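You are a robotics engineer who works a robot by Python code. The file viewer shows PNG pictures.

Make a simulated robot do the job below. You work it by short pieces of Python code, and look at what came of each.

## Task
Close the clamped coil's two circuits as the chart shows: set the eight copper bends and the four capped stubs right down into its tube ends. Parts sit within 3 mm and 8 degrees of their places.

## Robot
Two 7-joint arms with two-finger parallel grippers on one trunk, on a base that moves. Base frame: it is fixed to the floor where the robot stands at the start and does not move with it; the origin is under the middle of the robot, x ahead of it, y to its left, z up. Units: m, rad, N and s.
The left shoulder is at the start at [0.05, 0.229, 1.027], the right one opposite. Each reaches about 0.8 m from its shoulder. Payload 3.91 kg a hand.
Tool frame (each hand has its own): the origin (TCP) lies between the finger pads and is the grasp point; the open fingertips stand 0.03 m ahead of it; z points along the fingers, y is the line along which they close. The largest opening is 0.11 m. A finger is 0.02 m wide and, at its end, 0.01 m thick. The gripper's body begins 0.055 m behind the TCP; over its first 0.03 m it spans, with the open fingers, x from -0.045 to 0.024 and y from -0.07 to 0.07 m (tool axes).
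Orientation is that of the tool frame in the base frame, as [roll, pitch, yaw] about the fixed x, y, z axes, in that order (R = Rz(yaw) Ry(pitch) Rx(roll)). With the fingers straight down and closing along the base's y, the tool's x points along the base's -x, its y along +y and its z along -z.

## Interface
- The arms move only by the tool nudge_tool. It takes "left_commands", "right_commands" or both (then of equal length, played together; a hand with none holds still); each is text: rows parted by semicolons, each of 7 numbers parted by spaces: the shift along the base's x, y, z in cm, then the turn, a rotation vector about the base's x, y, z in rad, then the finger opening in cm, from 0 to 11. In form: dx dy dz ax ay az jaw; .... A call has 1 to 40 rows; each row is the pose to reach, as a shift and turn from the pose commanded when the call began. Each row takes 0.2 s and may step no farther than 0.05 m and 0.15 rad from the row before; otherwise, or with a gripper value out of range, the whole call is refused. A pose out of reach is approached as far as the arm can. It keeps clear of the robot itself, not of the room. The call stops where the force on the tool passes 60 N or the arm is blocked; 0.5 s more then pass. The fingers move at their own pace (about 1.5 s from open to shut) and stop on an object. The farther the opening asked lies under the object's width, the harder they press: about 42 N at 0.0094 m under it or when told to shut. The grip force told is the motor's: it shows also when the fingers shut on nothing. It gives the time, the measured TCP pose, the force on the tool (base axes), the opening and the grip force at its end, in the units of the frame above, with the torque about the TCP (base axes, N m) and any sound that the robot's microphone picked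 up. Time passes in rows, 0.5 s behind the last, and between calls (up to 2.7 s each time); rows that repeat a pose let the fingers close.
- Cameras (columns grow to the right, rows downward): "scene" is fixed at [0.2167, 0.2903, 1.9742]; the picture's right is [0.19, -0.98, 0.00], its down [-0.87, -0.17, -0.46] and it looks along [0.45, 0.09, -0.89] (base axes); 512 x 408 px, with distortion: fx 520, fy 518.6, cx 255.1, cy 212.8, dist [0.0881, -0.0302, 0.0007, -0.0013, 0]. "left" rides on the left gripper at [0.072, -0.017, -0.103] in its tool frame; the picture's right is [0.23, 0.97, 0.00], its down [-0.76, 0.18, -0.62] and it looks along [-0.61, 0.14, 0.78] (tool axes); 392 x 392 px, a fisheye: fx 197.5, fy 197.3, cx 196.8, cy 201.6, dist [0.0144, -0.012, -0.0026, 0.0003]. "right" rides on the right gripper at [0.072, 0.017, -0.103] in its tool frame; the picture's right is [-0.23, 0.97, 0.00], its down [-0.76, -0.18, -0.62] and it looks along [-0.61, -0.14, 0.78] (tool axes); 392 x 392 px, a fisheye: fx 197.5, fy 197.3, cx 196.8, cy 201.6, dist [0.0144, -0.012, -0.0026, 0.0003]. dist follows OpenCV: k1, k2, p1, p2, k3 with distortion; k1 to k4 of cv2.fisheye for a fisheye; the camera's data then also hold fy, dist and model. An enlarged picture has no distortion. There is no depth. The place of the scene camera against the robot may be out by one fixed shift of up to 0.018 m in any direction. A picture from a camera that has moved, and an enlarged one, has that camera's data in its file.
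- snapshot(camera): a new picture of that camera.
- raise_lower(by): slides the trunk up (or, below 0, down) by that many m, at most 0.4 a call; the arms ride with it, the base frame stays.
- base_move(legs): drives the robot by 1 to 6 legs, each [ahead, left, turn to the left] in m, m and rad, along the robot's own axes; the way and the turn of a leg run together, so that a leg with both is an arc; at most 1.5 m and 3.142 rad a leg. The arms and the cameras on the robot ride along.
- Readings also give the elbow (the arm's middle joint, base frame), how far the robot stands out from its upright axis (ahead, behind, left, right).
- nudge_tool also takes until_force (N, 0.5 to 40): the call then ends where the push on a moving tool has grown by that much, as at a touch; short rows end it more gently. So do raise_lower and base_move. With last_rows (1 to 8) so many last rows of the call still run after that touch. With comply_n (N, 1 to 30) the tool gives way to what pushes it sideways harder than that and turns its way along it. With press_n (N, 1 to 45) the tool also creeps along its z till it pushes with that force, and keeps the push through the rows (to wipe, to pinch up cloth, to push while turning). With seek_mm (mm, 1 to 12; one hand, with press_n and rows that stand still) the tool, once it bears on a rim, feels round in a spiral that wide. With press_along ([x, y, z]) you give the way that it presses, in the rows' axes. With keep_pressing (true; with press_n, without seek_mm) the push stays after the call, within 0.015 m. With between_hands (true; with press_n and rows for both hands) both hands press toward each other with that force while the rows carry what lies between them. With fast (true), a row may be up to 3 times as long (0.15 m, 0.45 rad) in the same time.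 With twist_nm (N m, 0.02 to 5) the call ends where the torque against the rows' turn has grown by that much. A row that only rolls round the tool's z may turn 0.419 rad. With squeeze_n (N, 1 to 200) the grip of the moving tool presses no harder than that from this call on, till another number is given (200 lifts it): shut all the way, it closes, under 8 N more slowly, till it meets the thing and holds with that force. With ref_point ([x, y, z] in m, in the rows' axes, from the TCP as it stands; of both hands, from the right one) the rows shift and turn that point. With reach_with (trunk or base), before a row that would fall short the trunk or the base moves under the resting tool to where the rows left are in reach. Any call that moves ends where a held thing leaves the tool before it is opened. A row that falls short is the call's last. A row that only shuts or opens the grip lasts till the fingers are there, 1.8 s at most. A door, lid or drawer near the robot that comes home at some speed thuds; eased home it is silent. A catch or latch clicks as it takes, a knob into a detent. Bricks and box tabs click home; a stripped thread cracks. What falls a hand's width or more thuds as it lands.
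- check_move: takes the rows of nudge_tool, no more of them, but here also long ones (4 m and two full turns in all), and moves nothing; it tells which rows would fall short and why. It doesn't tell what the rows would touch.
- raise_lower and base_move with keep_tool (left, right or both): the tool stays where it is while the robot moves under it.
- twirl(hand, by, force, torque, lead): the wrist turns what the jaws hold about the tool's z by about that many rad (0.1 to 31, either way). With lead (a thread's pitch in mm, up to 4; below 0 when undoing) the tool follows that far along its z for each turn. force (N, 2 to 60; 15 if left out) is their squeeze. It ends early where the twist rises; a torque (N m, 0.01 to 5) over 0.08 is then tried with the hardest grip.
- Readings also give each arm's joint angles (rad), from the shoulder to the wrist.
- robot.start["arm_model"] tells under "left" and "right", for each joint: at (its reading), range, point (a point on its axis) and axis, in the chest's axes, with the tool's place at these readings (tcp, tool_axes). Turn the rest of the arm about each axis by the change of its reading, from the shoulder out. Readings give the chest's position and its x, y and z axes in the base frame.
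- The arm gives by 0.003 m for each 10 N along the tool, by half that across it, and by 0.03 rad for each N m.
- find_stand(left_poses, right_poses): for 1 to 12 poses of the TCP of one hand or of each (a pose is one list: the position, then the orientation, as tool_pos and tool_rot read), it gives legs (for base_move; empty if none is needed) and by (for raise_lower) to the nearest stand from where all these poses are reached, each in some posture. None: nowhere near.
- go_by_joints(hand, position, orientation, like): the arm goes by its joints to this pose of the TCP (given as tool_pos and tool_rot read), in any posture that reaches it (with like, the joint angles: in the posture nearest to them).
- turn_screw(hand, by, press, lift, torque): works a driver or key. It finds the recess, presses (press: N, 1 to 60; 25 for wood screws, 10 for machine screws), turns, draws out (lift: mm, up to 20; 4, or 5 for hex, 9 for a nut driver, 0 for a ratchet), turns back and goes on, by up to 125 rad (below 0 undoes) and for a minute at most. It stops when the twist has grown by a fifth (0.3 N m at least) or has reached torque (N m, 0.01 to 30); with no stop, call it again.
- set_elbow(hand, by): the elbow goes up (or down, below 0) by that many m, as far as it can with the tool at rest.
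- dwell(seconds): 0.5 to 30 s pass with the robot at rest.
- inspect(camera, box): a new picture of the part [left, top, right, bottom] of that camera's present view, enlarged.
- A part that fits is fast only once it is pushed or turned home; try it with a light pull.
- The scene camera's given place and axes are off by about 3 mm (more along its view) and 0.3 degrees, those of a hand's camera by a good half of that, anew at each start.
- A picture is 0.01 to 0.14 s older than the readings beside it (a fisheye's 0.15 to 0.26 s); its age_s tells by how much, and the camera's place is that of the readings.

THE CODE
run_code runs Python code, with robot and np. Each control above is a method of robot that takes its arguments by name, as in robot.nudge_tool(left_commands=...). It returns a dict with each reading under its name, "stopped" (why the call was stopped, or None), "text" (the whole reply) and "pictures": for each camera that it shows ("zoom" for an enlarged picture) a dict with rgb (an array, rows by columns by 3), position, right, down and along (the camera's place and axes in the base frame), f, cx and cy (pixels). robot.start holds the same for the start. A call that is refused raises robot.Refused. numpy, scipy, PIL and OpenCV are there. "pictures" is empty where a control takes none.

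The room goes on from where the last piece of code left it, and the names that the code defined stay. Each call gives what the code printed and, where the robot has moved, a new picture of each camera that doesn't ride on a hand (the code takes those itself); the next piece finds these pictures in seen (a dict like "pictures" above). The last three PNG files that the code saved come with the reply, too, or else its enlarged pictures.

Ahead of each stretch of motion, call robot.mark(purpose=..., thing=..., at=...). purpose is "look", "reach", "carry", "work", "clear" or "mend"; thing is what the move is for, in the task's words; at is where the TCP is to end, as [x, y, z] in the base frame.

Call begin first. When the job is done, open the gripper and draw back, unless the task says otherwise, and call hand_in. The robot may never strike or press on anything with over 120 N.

Request:
begin()

```text
The code runs in /workdir/runs/start0.
clock: 0.0
left_tool_pos: [0.3139, 0.2744, 1.2161]
left_tool_rot: [3.141, 0.001, 3.141]
left_ft_force: [0.1, 0.2, -0.3]
left_torque: [-0.01, 0.0, -0.01]
left_gripper_width: 0.1101
left_gripper_force: 0.0
left_joint angles: [-0.106, 2.431, 0.803, 1.55, -0.614, 1.991, -2.52]
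left_elbow: [0.0875, 0.4199, 1.2678]
right_tool_pos: [0.3508, 0.0325, 1.147]
right_tool_rot: [3.141, -0.001, 3.141]
right_ft_force: [-0.2, -0.1, 0.1]
right_torque: [-0.02, 0.01, 0.02]
right_gripper_width: 0.11
right_gripper_force: 0.1
right_joint angles: [2.147, 0.072, -1.248, 1.325, -1.045, 2.011, -1.672]
right_elbow: [0.3073, -0.2327, 1.202]
trunk travel left (down, up): [-0.247, 0.256]
robot x, y, heading: [-0.0005, 0.0004, 0.0]
stands out: [0.396, 0.295, 0.495, 0.298]
chest position: [0.0004, 0.0002, 1.0266]
chest axes: [[1.0, 0.0, 0.0], [0.0, 1.0, 0.0], [0.0, 0.0, 1.0]]
at 0 s; pictures: scene
```

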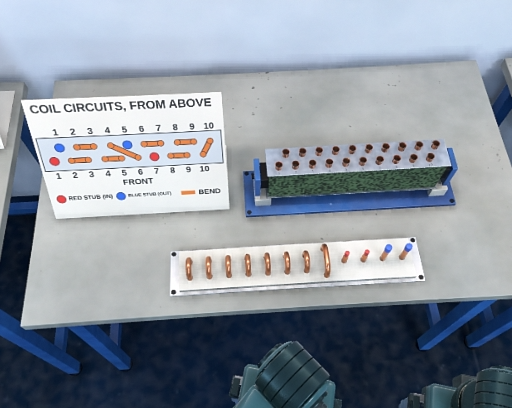

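```python
from PIL import Image
import json
print(robot.start.keys())
for k,v in robot.start.items():
    if k not in('pictures',): print(k, v)
p=robot.start['pictures']['scene']
print({k:v for k,v in p.items() if k!='rgb'})
r=robot.inspect(camera='scene',box=[15,85,240,225])
print(r['text'])
z=r['pictures']['zoom']; print({k:v for k,v in z.items() if k!='rgb'}, z['rgb'].shape)
Image.fromarray(z['rgb']).save('chart.png')
r=robot.inspect(camera='scene',box=[240,120,465,225]); zc=r['pictures']['zoom']
Image.fromarray(zc['rgb']).save('coil.png')
r=robot.inspect(camera='scene',box=[160,225,435,305]); zt=r['pictures']['zoom']
Image.fromarray(zt['rgb']).save('tray.png')
```

```text
dict_keys(['stopped', 'text', 'clock', 'left_tool_pos', 'left_tool_rot', 'left_ft_force', 'left_torque', 'left_gripper_width', 'left_gripper_force', 'left_joint angles', 'left_elbow', 'right_tool_pos', 'right_tool_rot', 'right_ft_force', 'right_torque', 'right_gripper_width', 'right_gripper_force', 'right_joint angles', 'right_elbow', 'trunk travel left (down, up)', 'robot x, y, heading', 'stands out', 'chest position', 'chest axes', 'pictures', 'arm_model'])
stopped None
text clock: 0.0
left_tool_pos: [0.3139, 0.2744, 1.2161]
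left_tool_rot: [3.141, 0.001, 3.141]
left_ft_force: [0.1, 0.2, -0.3]
left_torque: [-0.01, 0.0, -0.01]
left_gripper_width: 0.1101
left_gripper_force: 0.0
left_joint angles: [-0.106, 2.431, 0.803, 1.55, -0.614, 1.991, -2.52]
left_elbow: [0.0875, 0.4199, 1.2678]
right_tool_pos: [0.3508, 0.0325, 1.147]
right_tool_rot: [3.141, -0.001, 3.141]
right_ft_force: [-0.2, -0.1, 0.1]
right_torque: [-0.02, 0.01, 0.02]
right_gripper_width: 0.11
right_gripper_force: 0.1
right_joint angles: [2.147, 0.072, -1.248, 1.325, -1.045, 2.011, -1.672]
right_elbow: [0.3073, -0.2327, 1.202]
trunk travel left (down, up): [-0.247, 0.256]
robot x, y, heading: [-0.0005, 0.0004, 0.0]
stands out: [0.396, 0.295, 0.495, 0.298]
chest position: [0.0004, 0.0002, 1.0266]
chest axes: [[1.0, 0.0, 0.0], [0.0, 1.0, 0.0], [0.0, 0.0, 1.0]]
clock 0.0
left_tool_pos [0.3139, 0.2744, 1.2161]
left_tool_rot [3.141, 0.001, 3.141]
left_ft_force [0.1, 0.2, -0.3]
left_torque [-0.01, 0.0, -0.01]
left_gripper_width 0.1101
left_gripper_force 0.0
left_joint angles [-0.106, 2.431, 0.803, 1.55, -0.614, 1.991, -2.52]
left_elbow [0.0875, 0.4199, 1.2678]
right_tool_pos [0.3508, 0.0325, 1.147]
right_tool_rot [3.141, -0.001, 3.141]
right_ft_force [-0.2, -0.1, 0.1]
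right_torque [-0.02, 0.01, 0.02]
right_gripper_width 0.11
right_gripper_force 0.1
right_joint angles [2.147, 0.072, -1.248, 1.325, -1.045, 2.011, -1.672]
right_elbow [0.3073, -0.2327, 1.202]
trunk travel left (down, up) [-0.247, 0.256]
robot x, y, heading [-0.0005, 0.0004, 0.0]
stands out [0.396, 0.295, 0.495, 0.298]
chest position [0.0004, 0.0002, 1.0266]
chest axes [[1.0, 0.0, 0.0], [0.0, 1.0, 0.0], [0.0, 0.0, 1.0]]
arm_model {'left': {'at': [-0.10577, 2.43142, 0.80233, 1.54915, -0.6147, 1.99194, -2.52078], 'range': [[-1.15192, 2.96706], [-0.40143, 2.56563], [-2.56563, 2.56563], [0.03491, 2.51327], [-2.86234, 2.86234], [-2.00713, 2.00713], [-3.00197, 3.00197]], 'point': [[0.05, 0.1646, 0.0], [0.05, 0.229, 0.0], [0.0574, 0.2896, 0.0701], [0.0896, 0.4202, 0.2416], [0.1621, 0.3825, 0.2958], [0.3135, 0.2742, 0.3792], [0.3135, 0.2741, 0.3242]], 'axis': [[0.0, -1.0, 0.0], [0.9944, 0.0, -0.1055], [-0.08, -0.6519, -0.754], [0.6672, 0.527, -0.5264], [-0.7421, 0.531, -0.409], [0.582, 0.8132, -0.0002], [0.0, 0.0003, 1.0]], 'slides': [False, False, False, False, False, False, False], 'tcp': [0.3135, 0.2741, 0.1892], 'tool_axes': [[-1.0, 0.0003, 0.0], [0.0003, 1.0, -0.0003], [0.0, -0.0003, -1.0]]}, 'right': {'at': [2.14693, 0.07121, -1.24861, 1.32558, -1.04563, 2.00992, -1.67115], 'range': [[-1.15192, 2.96706], [-0.40143, 2.56563], [-2.56563, 2.56563], [0.03491, 2.51327], [-2.86234, 2.86234], [-2.00713, 2.00713], [-3.00197, 3.00197]], 'point': [[0.05, -0.1646, 0.0], [0.05, -0.229, 0.0], [0.1278, -0.2356, 0.0505], [0.307, -0.2321, 0.1745], [0.3325, -0.1517, 0.2244], [0.351, 0.032, 0.3111], [0.351, 0.032, 0.2561]], 'axis': [[0.0, -1.0, 0.0], [0.5448, 0.0, -0.8386], [0.8364, -0.0712, 0.5434], [-0.5357, -0.3158, 0.7831], [0.0907, 0.9006, 0.4252], [-0.995, 0.1002, 0.0], [0.0, 0.0, -1.0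]], 'slides': [False, False, False, False, False, False, False], 'tcp': [0.351, 0.032, 0.1211], 'tool_axes': [[-1.0, 0.0, 0.0], [0.0, 1.0, 0.0], [0.0, 0.0, -1.0]]}}
{'position': array([0.2167, 0.2903, 1.9742]), 'right': array([ 0.1915, -0.9815,  0.    ]), 'down': array([-0.8737, -0.1704, -0.4556]), 'along': array([ 0.4472,  0.0872, -0.8902]), 'f': 520.0, 'cx': 255.1, 'cy': 212.8, 'fy': 518.6, 'dist': array([ 0.0881, -0.0302,  0.0007, -0.0013,  0.    ]), 'model': 'radial', 'age_s': 0.026}
2.32 times; it has an f, cx and cy of its own
{'position': array([0.2167, 0.2903, 1.9742]), 'right': array([ 0.1915, -0.9815,  0.    ]), 'down': array([-0.8737, -0.1704, -0.4556]), 'along': array([ 0.4472,  0.0872, -0.8902]), 'f': 1206.5, 'cx': 546.8, 'cy': 338.5, 'age_s': 0.026} (410, 512, 3)
at 0 s; pictures: chart.png, coil.png, tray.png
```

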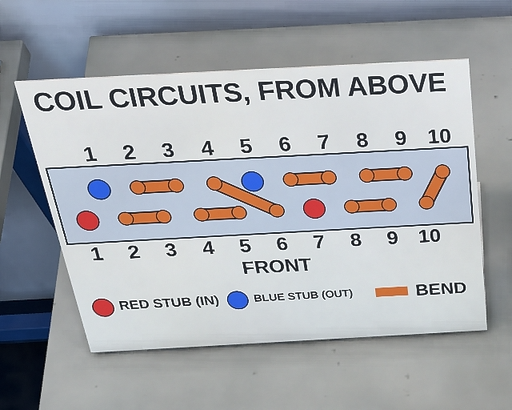

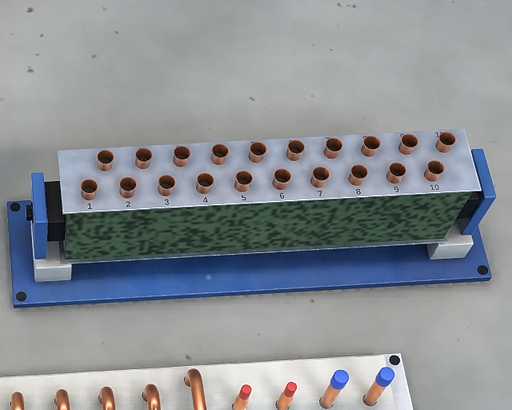

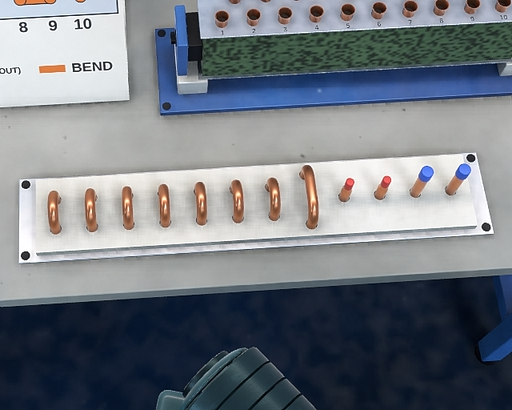

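```python
import cv2
def zoom(cam,box,name=None):
    r=robot.inspect(camera=cam,box=box); z=r['pictures']['zoom']
    if name: Image.fromarray(z['rgb']).save(name)
    return z
Z={}
Z['c1']=zoom('scene',[255,125,340,193]);Z['c2']=zoom('scene',[320,125,405,193]);Z['c3']=zoom('scene',[380,120,465,188])
Z['t1']=zoom('scene',[165,235,250,303]);Z['t2']=zoom('scene',[255,230,340,298]);Z['t3']=zoom('scene',[335,225,430,300])
def up(a,k): return cv2.resize(a,None,fx=k,fy=k,interpolation=cv2.INTER_CUBIC)
Image.fromarray(np.vstack([np.hstack([Z[k]['rgb'] for k in ('c1','c2','c3')]),np.hstack([Z[k]['rgb'] for k in ('t1','t2','t3')])])).save('a.png')
L0=robot.snapshot(camera='left')['pictures']['left'];R0=robot.snapshot(camera='right')['pictures']['right']
Image.fromarray(np.hstack([up(L0['rgb'],2),up(R0['rgb'],2)])).save('b.png')
print({k:v for k,v in R0.items() if k!='rgb'})
```

```text
{'position': array([0.2775, 0.0495, 1.2505]), 'right': array([2.278e-01, 9.738e-01, 5.000e-04]), 'down': array([ 0.7611, -0.1784,  0.6235]), 'along': array([ 0.6072, -0.1417, -0.7817]), 'f': 197.5, 'cx': 196.8, 'cy': 201.6, 'fy': 197.3, 'dist': array([ 0.0144, -0.012 , -0.0026,  0.0003]), 'model': 'fisheye', 'age_s': 0.176}
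at 0 s; pictures: a.png, b.png
```

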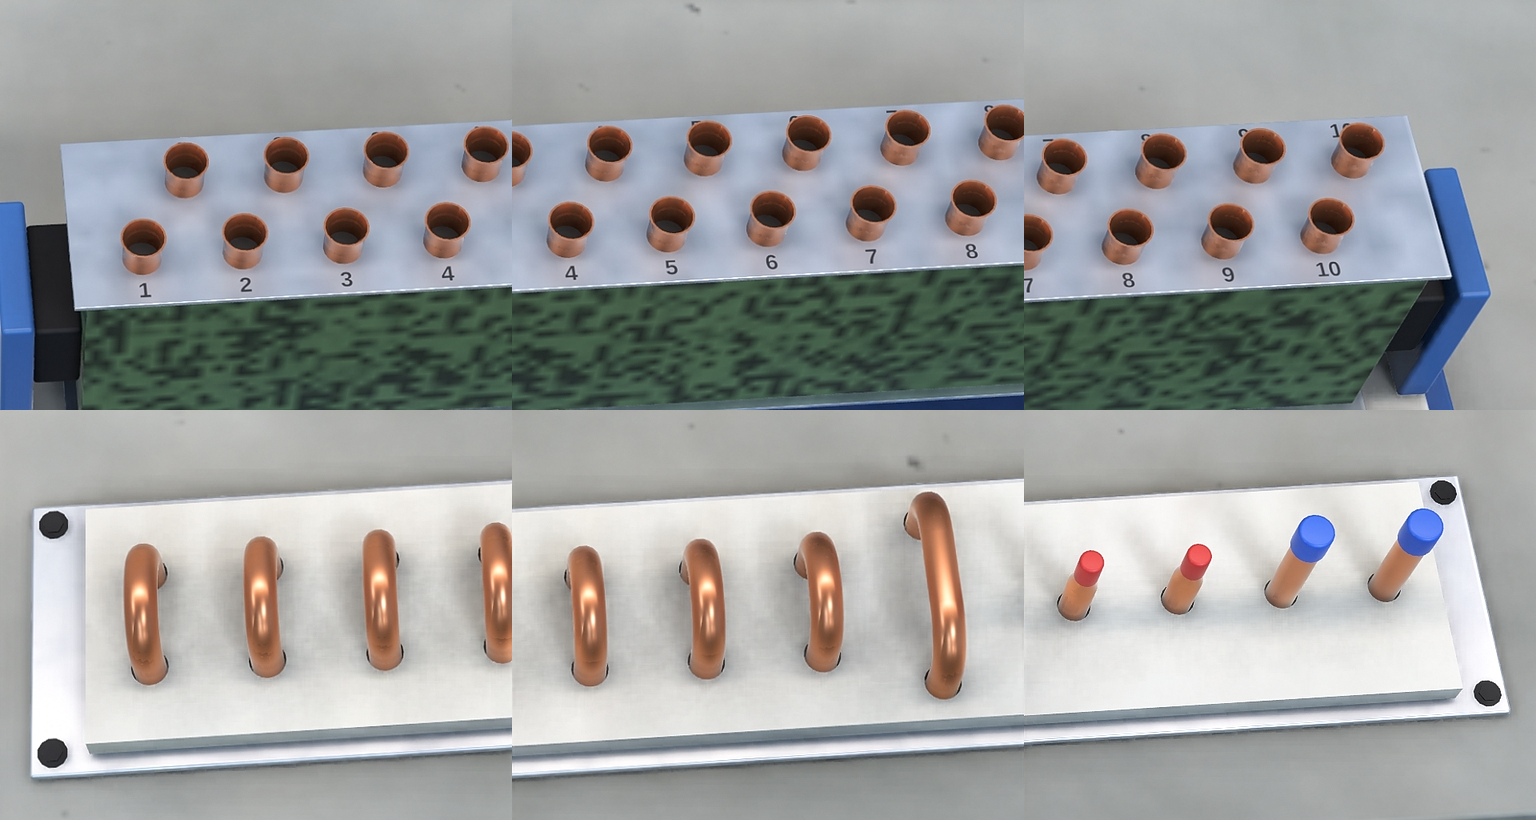

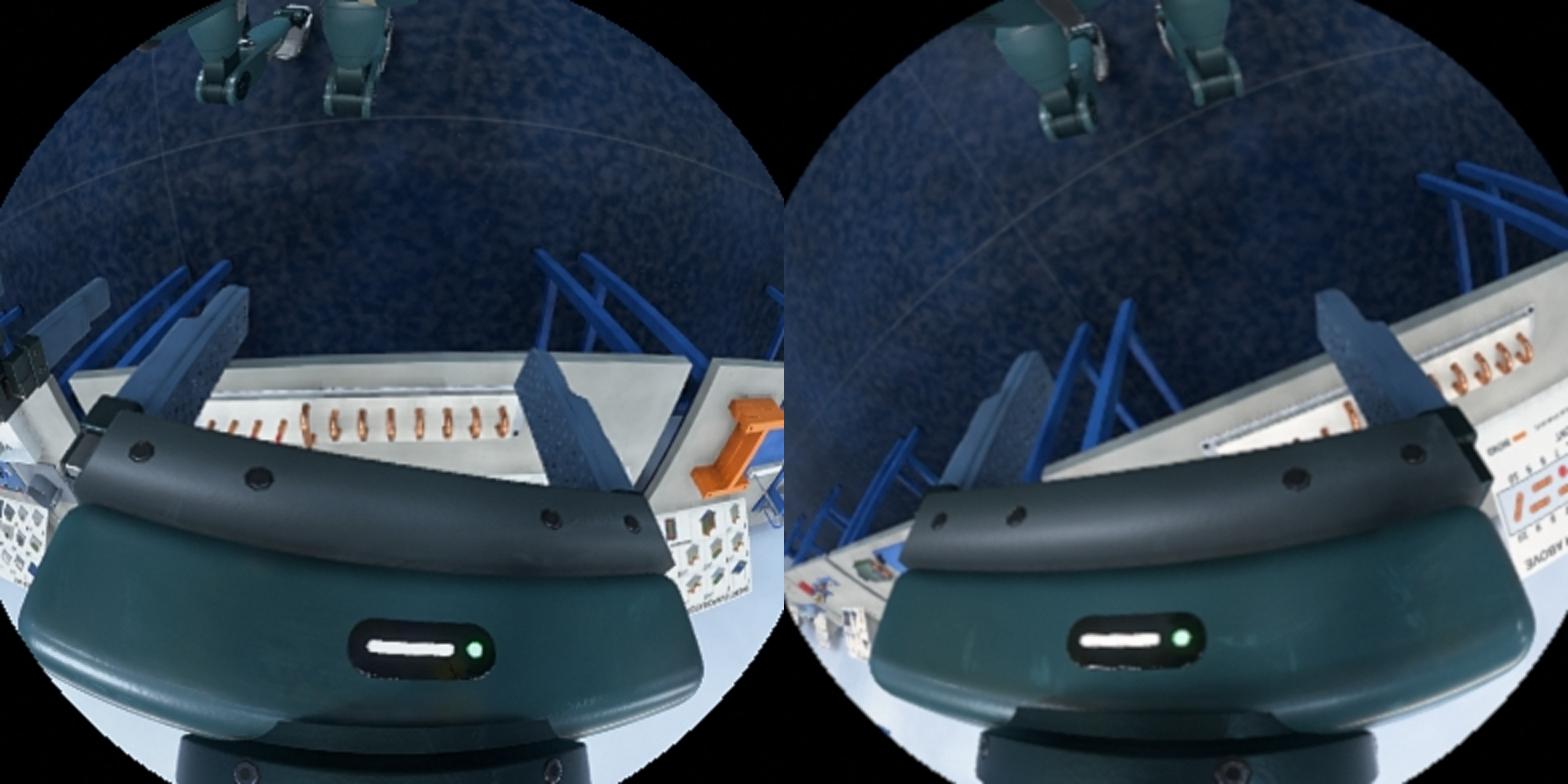

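```python
Z['l1']=zoom('left',[195,180,275,240]);Z['l2']=zoom('left',[100,180,180,240])
Z['r1']=zoom('right',[315,145,385,205]);Z['r2']=zoom('right',[200,180,300,240])
for k in ('l1','l2','r1','r2'): print(k,Z[k]['rgb'].shape,{a:b for a,b in Z[k].items() if a!='rgb'})
Image.fromarray(np.vstack([np.hstack([up(Z[k]['rgb'],2) for k in ('l1','l2')]),np.hstack([up(Z[k]['rgb'],2) for k in ('r1','r2')])])).save('a.png')
for k in ('c1','c2','c3','t1','t2','t3'): print(k,Z[k]['f'],Z[k]['cx'],Z[k]['cy'])
```

```text
l1 (392, 392, 3) {'position': array([0.2405, 0.257 , 1.32  ]), 'right': array([-0.2267,  0.974 , -0.001 ]), 'down': array([0.7627, 0.1781, 0.6219]), 'along': array([ 0.6059,  0.1402, -0.7832]), 'f': 908.4, 'cx': 8.1, 'cy': 153.9, 'age_s': 0.231}
l2 (392, 392, 3) {'position': array([0.2405, 0.257 , 1.32  ]), 'right': array([-0.2267,  0.974 , -0.001 ]), 'down': array([0.7627, 0.1781, 0.6219]), 'along': array([ 0.6059,  0.1402, -0.7832]), 'f': 862.7, 'cx': 465.1, 'cy': 154.9, 'age_s': 0.231}
r1 (392, 392, 3) {'position': array([0.2775, 0.0495, 1.2505]), 'right': array([2.278e-01, 9.738e-01, 5.000e-04]), 'down': array([ 0.7611, -0.1784,  0.6235]), 'along': array([ 0.6072, -0.1417, -0.7817]), 'f': 492.6, 'cx': -334.5, 'cy': 298.9, 'age_s': 0.176}
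r2 (392, 392, 3) {'position': array([0.2775, 0.0495, 1.2505]), 'right': array([2.278e-01, 9.738e-01, 5.000e-04]), 'down': array([ 0.7611, -0.1784,  0.6235]), 'along': array([ 0.6072, -0.1417, -0.7817]), 'f': 693.1, 'cx': -11.6, 'cy': 162.7, 'age_s': 0.176}
c1 3131.0 0.9 528.8
c2 3131.0 -387.5 528.3
c3 3138.6 -744.9 558.0
t1 3134.8 541.8 -133.9
t2 3131.0 0.9 -103.5
t3 2836.3 -434.2 -65.5
at 0 s; pictures: a.png
```

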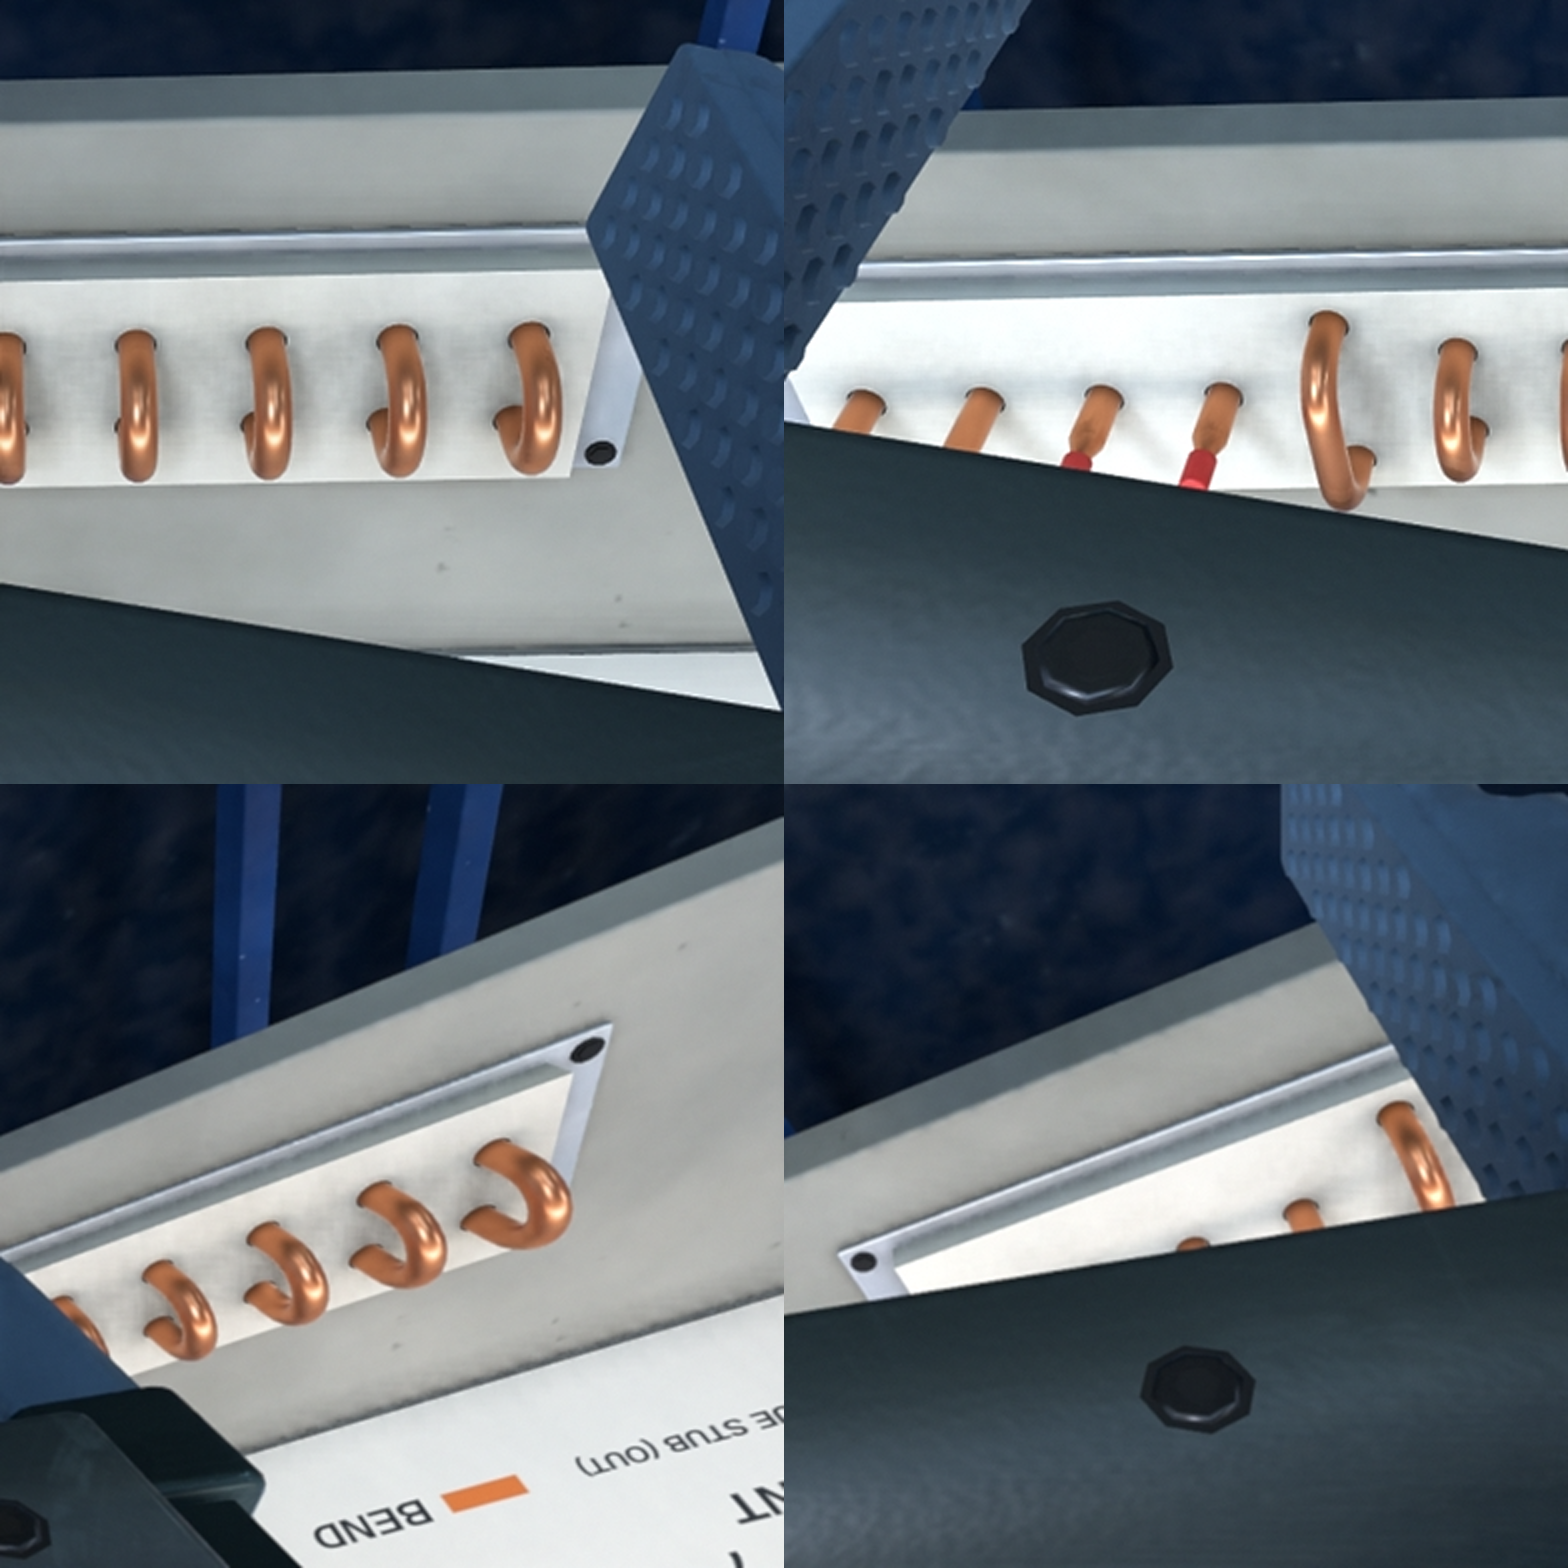

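```python
from scipy.spatial.transform import Rotation as Rot
from scipy.optimize import least_squares
np.set_printoptions(precision=4,suppress=True,linewidth=160)
def ray(p,u,v):
    if p.get('model')=='fisheye':
        K=np.array([[p['f'],0,p['cx']],[0,p['fy'],p['cy']],[0,0,1]])
        x,y=cv2.fisheye.undistortPoints(np.array([[[u,v]]],float),K,np.array(p['dist'],float)).ravel()
    elif p.get('model')=='radial':
        K=np.array([[p['f'],0,p['cx']],[0,p['fy'],p['cy']],[0,0,1]])
        x,y=cv2.undistortPoints(np.array([[[u,v]]],float),K,np.array(p['dist'],float)).ravel()
    else: x,y=(u-p['cx'])/p['f'],(v-p['cy'])/p['f']
    d=p['right']*x+p['down']*y+p['along']; return np.array(p['position'],float),d/np.linalg.norm(d)
def proj(p,X):
    X=np.atleast_2d(X)-p['position']; c=np.stack([X@p['right'],X@p['down'],X@p['along']],1)
    if p.get('model')=='fisheye':
        r=np.hypot(c[:,0],c[:,1]); th=np.arctan2(r,c[:,2]); k=p['dist']
        td=th*(1+k[0]*th**2+k[1]*th**4+k[2]*th**6+k[3]*th**8)
        return np.stack([p['cx']+p['f']*td*c[:,0]/r,p['cy']+p['fy']*td*c[:,1]/r],1)
    if p.get('model')=='radial':
        K=np.array([[p['f'],0,p['cx']],[0,p['fy'],p['cy']],[0,0,1]])
        return cv2.projectPoints(c,np.zeros(3),np.zeros(3),K,np.array(p['dist'],float))[0].reshape(-1,2)
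    return np.stack([p['cx']+p['f']*c[:,0]/c[:,2],p['cy']+p['f']*c[:,1]/c[:,2]],1)
def tri(*rs):
    A=np.zeros((3,3));b=np.zeros(3)
    for o,d in rs:
        M=np.eye(3)-np.outer(d,d);A+=M;b+=M@o
    X=np.linalg.solve(A,b)
    return X,[float(np.round(np.linalg.norm(np.cross(X-o,d))*1000,2)) for o,d in rs]
def onz(p,u,v,z):
    o,d=ray(p,u,v); return o+d*(z-o[2])/d[2]
print('BL',tri(ray(Z['t1'],53,114),ray(Z['l1'],300,226.5)))
print('FL',tri(ray(Z['t1'],52,343),ray(Z['r1'],293.5,132.5)))
print('FR',tri(ray(Z['t3'],463,283),ray(Z['r2'],39.5,238.5)))
print('b1 front',tri(ray(Z['l1'],265,169),ray(Z['r1'],248,185)),tri(ray(Z['t1'],149,258),ray(Z['l1'],265,169),ray(Z['r1'],248,185)))
print('b8 front',tri(ray(Z['l2'],272.5,163),ray(Z['r2'],307,165)),tri(ray(Z['t2'],431,272),ray(Z['l2'],272.5,163),ray(Z['r2'],307,165)))
print('speck',tri(ray(Z['l1'],221,283),ray(Z['r1'],198,281)))
```

```text
BL (array([0.65  , 0.5757, 0.8166]), [2.78, 2.78])
FL (array([0.5554, 0.5483, 0.8239]), [2.26, 2.26])
FR (array([ 0.7043, -0.0058,  0.8208]), [1.55, 1.55])
b1 front (array([0.5894, 0.5194, 0.8361]), [1.51, 1.51]) (array([0.5912, 0.5189, 0.8358]), [3.27, 2.96, 1.1])
b8 front (array([0.6521, 0.2101, 0.84  ]), [1.27, 1.27]) (array([0.6589, 0.2101, 0.8341]), [3.12, 2.66, 2.42])
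speck (array([0.719 , 0.5413, 0.8189]), [1.34, 1.34])
at 0 s; pictures: none, as the robot has not moved
```

```python
bl=[(15,206),(21,296),(483,270)]
B=[onz(zc,u,v,0.826) for u,v in bl]; print(B)
ctr=(B[0]+B[2])/2; print('ctr',ctr, np.degrees(np.arctan2(*(B[2]-B[1])[[0]],-(B[2]-B[1])[1])))
for zt_ in (0.92,0.94,0.96,0.98):
    C=[onz(Z['c1'],61,144,zt_),onz(Z['c1'],75,309,zt_),onz(Z['c3'],1407-1024,116,zt_),onz(Z['c3'],1451-1024,276,zt_)]
    print(zt_,np.mean(C,0),np.linalg.norm(C[0]-C[1]),np.linalg.norm(C[0]-C[2]))
    z2=zt_+0.018
    F1=onz(Z['c1'],144,237,z2);F10=onz(Z['c3'],1331-1024,215,z2);B1=onz(Z['c1'],186,160,z2);B10=onz(Z['c3'],1362-1024,141,z2)
    print('  ',F1,F10,B1,B10,np.linalg.norm(F1-F10)/9,np.linalg.norm(F1-B1),np.linalg.norm(F10-B10))
for n,(k,u,v) in dict(b1=('t1',149,258),b1b=('t1',149,165),b7=('t2',311,245),b8=('t2',431,272),b8b=('t2',410,113),r1=('t3',50,194),r2=('t3',153,189),bl1=('t3',257,183),bl2=('t3',360,177)).items(): print(n,onz(Z[k],u,v,0.836))
for u,v in [(22,326),(250,311),(500,295)]: print('edge',onz(p,u,v,0.815))
```

```text
[array([0.9023, 0.4464, 0.826 ]), array([0.7922, 0.4175, 0.826 ]), array([ 0.92 , -0.071,  0.826])]
ctr [0.9111 0.1877 0.826 ] 14.660748737515757
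0.92 [0.9398 0.1829 0.92  ] 0.07774756464228927 0.43523739931298305
   [0.8735 0.3615 0.938 ] [0.9649 0.0152 0.938 ] [0.9121 0.3513 0.938 ] [1.0027 0.0045 0.938 ] 0.03979266314989241 0.03991089956119571 0.03925037167874767
0.94 [0.9261 0.1849 0.94  ] 0.07627255867298008 0.426980191964985
   [0.8609 0.3601 0.958 ] [0.9505 0.0205 0.958 ] [0.8987 0.3501 0.958 ] [0.9875 0.0101 0.958 ] 0.039024613291758985 0.03914056758742236 0.03849278874729157
0.96 [0.9124 0.1869 0.96  ] 0.07479755270367099 0.4187229846169868
   [0.8482 0.3587 0.978 ] [0.9361 0.0258 0.978 ] [0.8853 0.3489 0.978 ] [0.9724 0.0156 0.978 ] 0.038256563433625566 0.03837023561364902 0.037735205815835365
0.98 [0.8987 0.189  0.98  ] 0.07332254673436167 0.41046577726898864
   [0.8355 0.3573 0.998 ] [0.9216 0.0311 0.998 ] [0.8719 0.3478 0.998 ] [0.9572 0.0211 0.998 ] 0.03748851357549214 0.03759990363987569 0.03697762288437898
b1 [0.594  0.5173 0.836 ]
b1b [0.6311 0.5267 0.836 ]
b7 [0.663  0.2552 0.836 ]
b8 [0.6609 0.2083 0.836 ]
b8b [0.7252 0.2251 0.836 ]
r1 [0.7052 0.1731 0.836 ]
r2 [0.716  0.1298 0.836 ]
bl1 [0.7274 0.086  0.836 ]
bl2 [0.7387 0.0426 0.836 ]
edge [0.4238 0.8555 0.815 ]
edge [0.5498 0.367  0.815 ]
edge [ 0.6991 -0.1844  0.815 ]
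at 0 s; pictures: none, as the robot has not moved
```

```python
print('knee L',tri(ray(L0,350/2,112/2),ray(R0,(1220-784)/2,98/2)))
print('knee R',tri(ray(L0,220/2,100/2),ray(R0,(1072-784)/2,135/2)))
AM=robot.start['arm_model']
def fk(side,q):
    m=AM[side]; R=np.eye(3); t=np.zeros(3); pts=[]
    for i in range(7):
        a=np.array(m['axis'][i]);a=a/np.linalg.norm(a); P=np.array(m['point'][i])
        pts.append(R@P+t)
        Ri=Rot.from_rotvec(a*(q[i]-m['at'][i])).as_matrix()
        t=R@(P-Ri@P)+t; R=R@Ri
    return R@np.array(m['tcp'])+t, R@np.array(m['tool_axes']).T, pts
TH=np.radians(14.5); U=np.array([np.cos(TH),np.sin(TH),0]); V=np.array([-np.sin(TH),np.cos(TH),0])
def Rdown(yaw): return Rot.from_euler('z',yaw).as_matrix()@np.diag([-1.,1,-1])
def pose(u,v,z,yawdeg): return list(u*U+v*V+[0,0,z])+list(Rot.from_matrix(Rdown(TH+np.radians(yawdeg))).as_euler('xyz'))
for s in (90,-90):
  P=[pose(.727,.35,.885,0),pose(.727,-.145,.9,0),pose(.727,0.03,.885,0),pose(.945,.07,1.02,s),pose(.945,-.17,1.07,s),pose(.93,-.22,1.07,-30),pose(.93,-.03,1.02,60),pose(.91,.135,1.07,0)]
  for side in ('left','right'):
    r=robot.find_stand(**{side+'_poses':[[float(x) for x in q] for q in P]}); print(s,side,r['text'])
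a=zoom('left',[60,0,220,70]);b=zoom('right',[90,0,250,80]);c=zoom('scene',[200,310,512,408])
Image.fromarray(np.hstack([a['rgb'],b['rgb'],c['rgb'][:392]])).save('a.png')
```

```text
knee L (array([0.2068, 0.151 , 0.3853]), [5.6, 5.6])
knee R (array([ 0.2049, -0.1639,  0.365 ]), [5.97, 5.97])
90 left legs: [[0.45, -0.075, 0.0]]
by: 0.2
90 right legs: [[0.375, 0.3, 0.0], [0.0, 0.0, 0.262]]
by: 0.1
-90 left legs: [[0.45, -0.075, 0.0]]
by: 0.2
-90 right legs: [[0.375, 0.3, 0.0], [0.0, 0.0, 0.262]]
by: 0.1
at 0 s; pictures: scene, a.png
```

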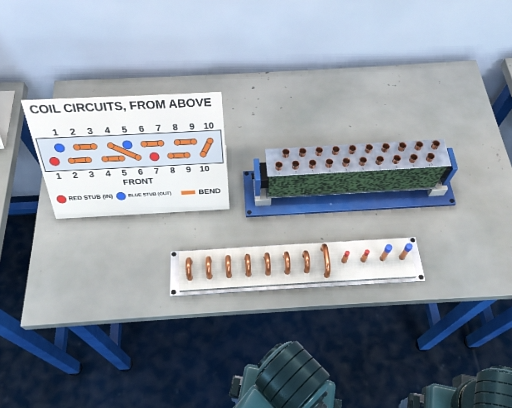

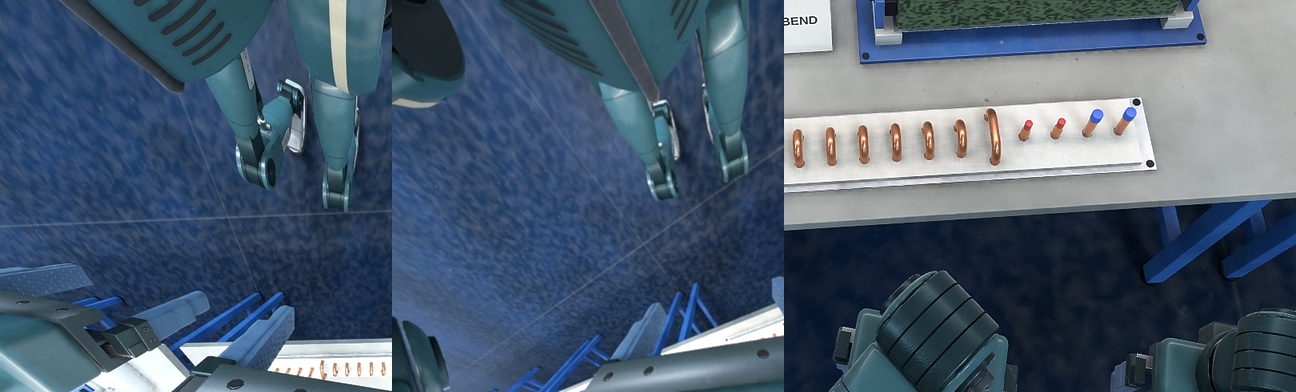

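```python
def ik(side,X,R,q0,w=0.003):
    rg=np.array(AM[side]['range']); mid=rg.mean(1); hw=(rg[:,1]-rg[:,0])/2
    def f(q):
        x,r,_=fk(side,q)
        return np.r_[(x-X)*5,Rot.from_matrix(r@R.T).as_rotvec(),w*((q-mid)/hw)**3,w*0.5*(q-q0)]
    s=least_squares(f,np.clip(q0,rg[:,0]+1e-3,rg[:,1]-1e-3),bounds=(rg[:,0],rg[:,1]),max_nfev=40)
    return s.x,np.linalg.norm(s.fun[:6])
def test(side,bu,bv,cz,P):
    print(side,bu,bv,cz)
    q=np.array(AM[side]['at'])
    q0,_=ik(side,np.array([.4,.15 if side=='left' else -.15,1.0-cz]),Rdown(0),q,0.02)
    for (u,v,z,y) in P:
        q,e=ik(side,np.array([u-bu,v-bv,z-cz]),Rdown(np.radians(y)),q0,0.01)
        print('  ',(u,v,z,y),np.round(q,2),round(e,4),np.round(fk(side,q)[2][3]+[bu,bv,cz],2))
P=[(.727,.35,.885,0),(.727,.35,1.0,0),(.727,-.145,.9,0),(.727,0.03,.885,0),(.945,.07,1.02,90),(.945,.07,1.02,-90),(.945,-.17,1.07,90),(.945,-.17,1.07,-90),(.93,-.22,1.07,-30),(.93,-.03,1.02,60),(.91,.135,1.07,0)]
test('right',.42,.24,1.18,P)
test('left',.42,-.2,1.18,P)
```

```text
right 0.42 0.24 1.18
   (0.727, 0.35, 0.885, 0) [ 1.44 -0.09 -1.8   1.67 -1.72  1.37 -1.34] 0.0001 [0.77 0.06 1.14]
   (0.727, 0.35, 1.0, 0) [ 1.77 -0.08 -1.7   1.73 -1.4   1.4  -1.35] 0.0001 [0.77 0.06 1.24]
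   (0.727, -0.145, 0.9, 0) [ 1.3   1.59 -1.63  2.19 -1.77  1.3  -2.51] 0.0001 [ 0.48 -0.3   1.17]
   (0.727, 0.03, 0.885, 0) [ 1.38  1.05 -1.79  2.33 -1.91  1.36 -1.82] 0.0001 [ 0.64 -0.25  1.14]
   (0.945, 0.07, 1.02, 90) [ 2.31  0.35 -2.57  1.97 -1.64  0.7  -3.  ] 0.5429 [ 0.7  -0.09  1.37]
   (0.945, 0.07, 1.02, -90) [ 1.77  0.59 -1.78  1.47 -1.39  1.49 -0.71] 0.0001 [ 0.73 -0.14  1.23]
   (0.945, -0.17, 1.07, 90) [ 2.34  0.88 -2.57  2.01 -1.99  1.08 -3.  ] 0.9367 [ 0.63 -0.22  1.31]
   (0.945, -0.17, 1.07, -90) [ 1.86  0.98 -1.78  1.27 -1.43  1.66 -1.29] 0.0001 [ 0.65 -0.23  1.23]
   (0.93, -0.22, 1.07, -30) [ 1.85  1.06 -1.75  1.23 -1.47  1.68 -2.45] 0.0001 [ 0.63 -0.25  1.22]
   (0.93, -0.03, 1.02, 60) [ 1.93  0.83 -1.98  1.81 -1.57  1.38 -3.  ] 0.3511 [ 0.68 -0.21  1.25]
   (0.91, 0.135, 1.07, 0) [ 1.87  0.48 -1.73  1.55 -1.31  1.56 -2.1 ] 0.0001 [ 0.74 -0.11  1.26]
left 0.42 -0.2 1.18
   (0.727, 0.35, 0.885, 0) [-1.15  1.39  0.88  1.78 -1.75  1.32 -3.  ] 0.0775 [0.44 0.34 1.15]
   (0.727, 0.35, 1.0, 0) [-1.15  1.36  1.26  1.84 -1.66  1.7  -3.  ] 0.0913 [0.43 0.34 1.16]
   (0.727, -0.145, 0.9, 0) [-1.15  2.57  0.87  2.32 -1.63  0.82 -1.5 ] 0.3137 [0.72 0.19 1.28]
   (0.727, 0.03, 0.885, 0) [-1.05  2.33  0.51  2.33 -1.77  0.85 -1.74] 0.0002 [0.67 0.25 1.28]
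   (0.945, 0.07, 1.02, 90) [-1.01  2.49  0.78  1.48 -1.07  1.22 -1.01] 0.0002 [0.69 0.21 1.3 ]
   (0.945, 0.07, 1.02, -90) [-0.71  2.57  0.29  2.07 -1.95  0.5  -3.  ] 0.6173 [0.66 0.19 1.37]
   (0.945, -0.17, 1.07, 90) [-1.15  2.57  1.27  1.71 -1.25  1.17 -0.5 ] 0.4332 [0.72 0.18 1.28]
   (0.945, -0.17, 1.07, -90) [-1.15  2.57  1.27  1.95 -1.61  1.11 -3.  ] 0.6226 [0.72 0.18 1.28]
   (0.93, -0.22, 1.07, -30) [-1.15  2.57  1.29  1.8  -1.27  1.09 -2.51] 0.5676 [0.72 0.18 1.28]
   (0.93, -0.03, 1.02, 60) [-1.15  2.57  1.06  1.57 -1.21  1.3  -1.24] 0.0248 [0.72 0.18 1.28]
   (0.91, 0.135, 1.07, 0) [-0.84  2.28  0.75  1.57 -1.11  1.37 -2.67] 0.0002 [0.64 0.25 1.31]
at 0 s; pictures: none, as the robot has not moved
```

```python
Z['fo1']=zoom('right',[65,165,155,255]);Z['fo2']=zoom('right',[250,135,340,225])
S_start=robot.start
tgt=0.41*U+0.24*V
al=Rot.from_euler('z',-TH/2).apply(tgt)/np.sinc(TH/2/np.pi)
robot.mark(purpose='reach',thing='the copper bends on the table',at=[float(x) for x in (tgt+0.351*U+0.0325*V+[0,0,1.297])])
r=robot.raise_lower(by=0.15); print(r['text'])
r=robot.base_move(legs=[[float(al[0]),float(al[1]),float(TH)]]); print(r['text']); S=r
R1=robot.snapshot(camera='right')['pictures']['right'];L1=robot.snapshot(camera='left')['pictures']['left']
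Image.fromarray(np.hstack([up(L1['rgb'],2),up(R1['rgb'],2)])).save('b.png')
Image.fromarray(np.hstack([up(Z['fo1']['rgb'],2),up(Z['fo2']['rgb'],2)])).save('a.png')
```

```text
clock: 2.4
left_tool_pos: [0.3141, 0.2746, 1.3653]
left_tool_rot: [3.141, 0.001, 3.141]
left_ft_force: [0.1, -0.2, 0.1]
left_torque: [-0.01, 0.04, -0.02]
left_gripper_width: 0.1101
left_gripper_force: 0.0
left_joint angles: [-0.106, 2.431, 0.803, 1.548, -0.614, 1.993, -2.52]
left_elbow: [0.0899, 0.4185, 1.4156]
right_tool_pos: [0.3515, 0.0305, 1.2959]
right_tool_rot: [3.141, -0.001, 3.141]
right_ft_force: [-0.1, 0.0, 0.1]
right_torque: [-0.02, -0.01, -0.01]
right_gripper_width: 0.11
right_gripper_force: 0.1
right_joint angles: [2.147, 0.072, -1.248, 1.325, -1.045, 2.011, -1.672]
right_elbow: [0.3062, -0.2332, 1.347]
trunk travel left (down, up): [-0.397, 0.106]
robot x, y, heading: [-0.0005, 0.0004, 0.0]
stands out: [0.396, 0.295, 0.495, 0.298]
chest position: [0.0003, 0.0017, 1.1756]
chest axes: [[1.0, 0.0, -0.0001], [0.0, 1.0, 0.0], [0.0001, 0.0, 1.0]]
clock: 5.9
left_tool_pos: [0.5801, 0.6844, 1.3656]
left_tool_rot: [3.142, 0.0, -2.888]
left_ft_force: [0.1, 0.4, 0.0]
left_torque: [0.0, -0.01, 0.0]
left_gripper_width: 0.1101
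left_gripper_force: 0.2
left_joint angles: [-0.106, 2.433, 0.803, 1.546, -0.614, 1.993, -2.52]
left_elbow: [0.3239, 0.772, 1.4174]
right_tool_pos: [0.6765, 0.4592, 1.2978]
right_tool_rot: [-3.141, -0.001, -2.889]
right_ft_force: [-0.3, -0.1, 0.6]
right_torque: [-0.03, 0.01, 0.01]
right_gripper_width: 0.11
right_gripper_force: 0.0
right_joint angles: [2.149, 0.072, -1.248, 1.325, -1.045, 2.012, -1.672]
right_elbow: [0.7018, 0.1936, 1.3509]
trunk travel left (down, up): [-0.396, 0.107]
robot x, y, heading: [0.3447, 0.343, 0.252]
stands out: [0.396, 0.295, 0.495, 0.298]
chest position: [0.3437, 0.341, 1.1762]
chest axes: [[0.9682, 0.2502, -0.0001], [-0.2502, 0.9682, -0.0002], [0.0, 0.0002, 1.0]]
at 6 s; pictures: scene, b.png, a.png
```

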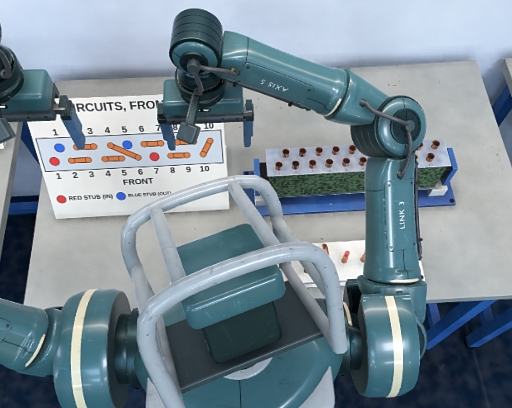

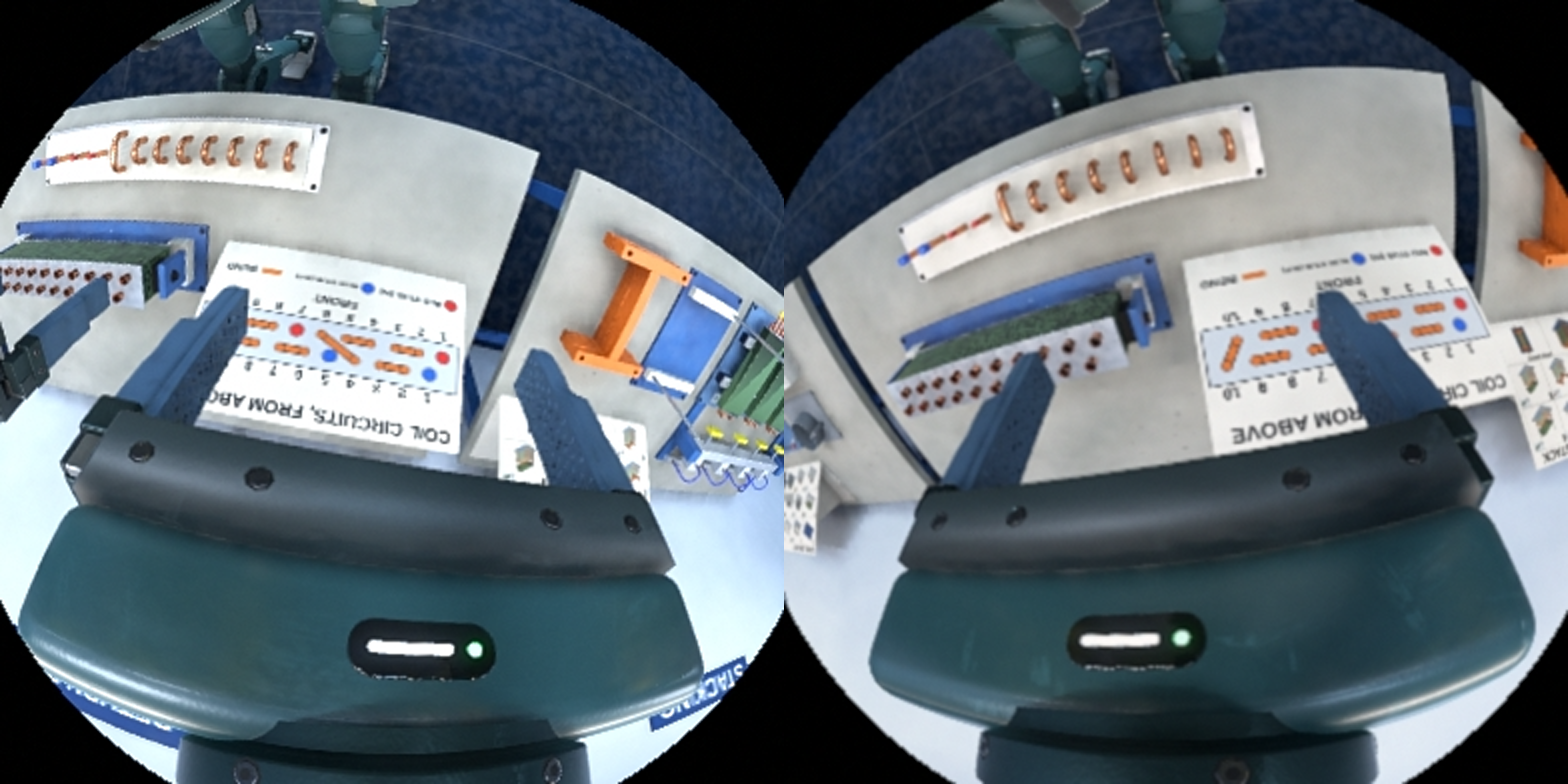

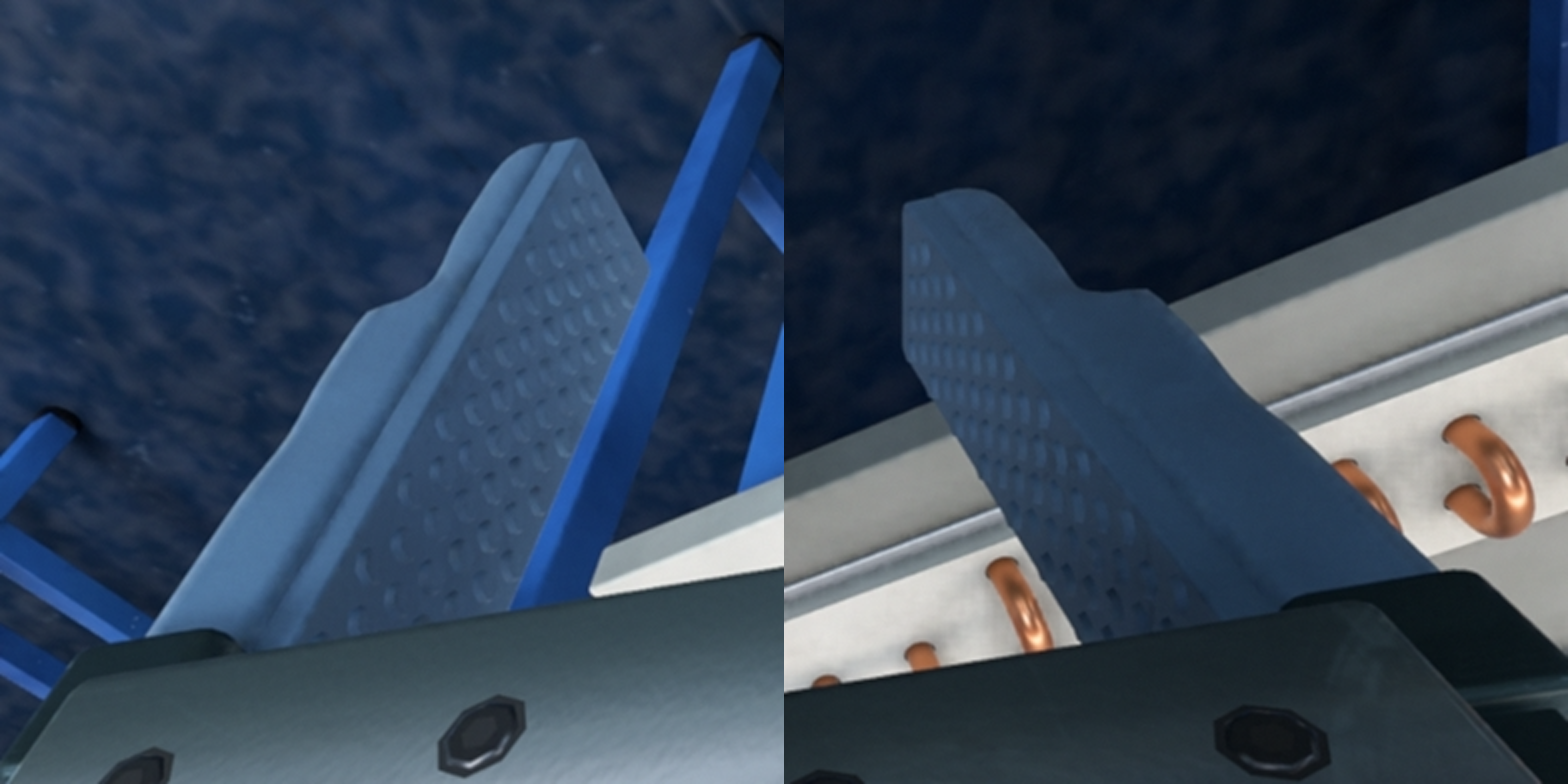

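```python
Z['La']=zoom('left',[10,55,75,105]);Z['Lb']=zoom('left',[105,55,170,105]);Z['Lc']=zoom('left',[10,110,80,165])
Z['Ra']=zoom('right',[50,80,125,145]);Z['Rb']=zoom('right',[175,45,245,100]);Z['Rc']=zoom('right',[105,150,175,200]);Z['Rd']=zoom('right',[50,165,120,215])
Z['sf']=zoom('scene',[150,70,260,158])
def grid(ims,n,k=2,name='a.png'):
    ims=[up(i['rgb'] if isinstance(i,dict) else i,k) if k!=1 else (i['rgb'] if isinstance(i,dict) else i) for i in ims]
    h=max(i.shape[0] for i in ims);w=max(i.shape[1] for i in ims)
    G=np.zeros((h*((len(ims)+n-1)//n),w*n,3),np.uint8)
    for j,i in enumerate(ims): G[j//n*h:j//n*h+i.shape[0],j%n*w:j%n*w+i.shape[1]]=i
    Image.fromarray(G).save(name)
grid([Z[k] for k in ('La','Lb','Ra','Rb')],2)
grid([Z[k] for k in ('Lc','Rc','Rd')],2,name='b.png')
grid([Z['sf']],1,name='c.png')
# finger outline in tool frame
Rt=Rot.from_euler('xyz',S_start['right_tool_rot']).as_matrix();Pt=np.array(S_start['right_tool_pos'])
def toolpt(z,u,v,ax,val,Rt,Pt):
    o,d=ray(z,u,v);o=Rt.T@(o-Pt);d=Rt.T@d; return (o+d*(val-o[ax])/d[ax])*1000
for u,v in [(580,139),(650,268)]: print(toolpt(Z['fo1'],u/2,v/2,1,-.055,Rt,Pt))
for u,v in [(580,139),(520,150),(435,280),(368,312),(280,445),(148,632),(290,645)]: print('x',toolpt(Z['fo1'],u/2,v/2,0,.01,Rt,Pt))
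for u,v in [(903,205),(905,352)]: print(toolpt(Z['fo2'],(u-784)/2,v/2,1,.055,Rt,Pt))
for u,v in [(903,205),(1000,200),(1078,288),(1146,290),(1240,388),(1430,570)]: print('x',toolpt(Z['fo2'],(u-784)/2,v/2,0,.01,Rt,Pt))
```

```text
[ 10.0769 -55.      27.5437]
[ -8.8569 -55.      27.7607]
x [ 10.     -55.0875  27.7028]
x [ 10.     -62.7528  28.1683]
x [ 10.     -63.3364   3.3305]
x [ 10.     -69.2408  -0.1805]
x [ 10.     -69.1459 -19.1575]
x [ 10.     -69.8528 -39.4407]
x [ 10.     -55.7858 -43.1194]
[ 9.4213 55.     29.1666]
[-9.3362 55.     28.2516]
x [10.     54.6565 27.9676]
x [10.     63.8869 24.181 ]
x [10.     63.6745  2.7108]
x [10.     68.6355 -0.0458]
x [ 10.      68.3169 -17.7692]
x [ 10.      68.7015 -41.4816]
at 6 s; pictures: a.png, b.png, c.png
```

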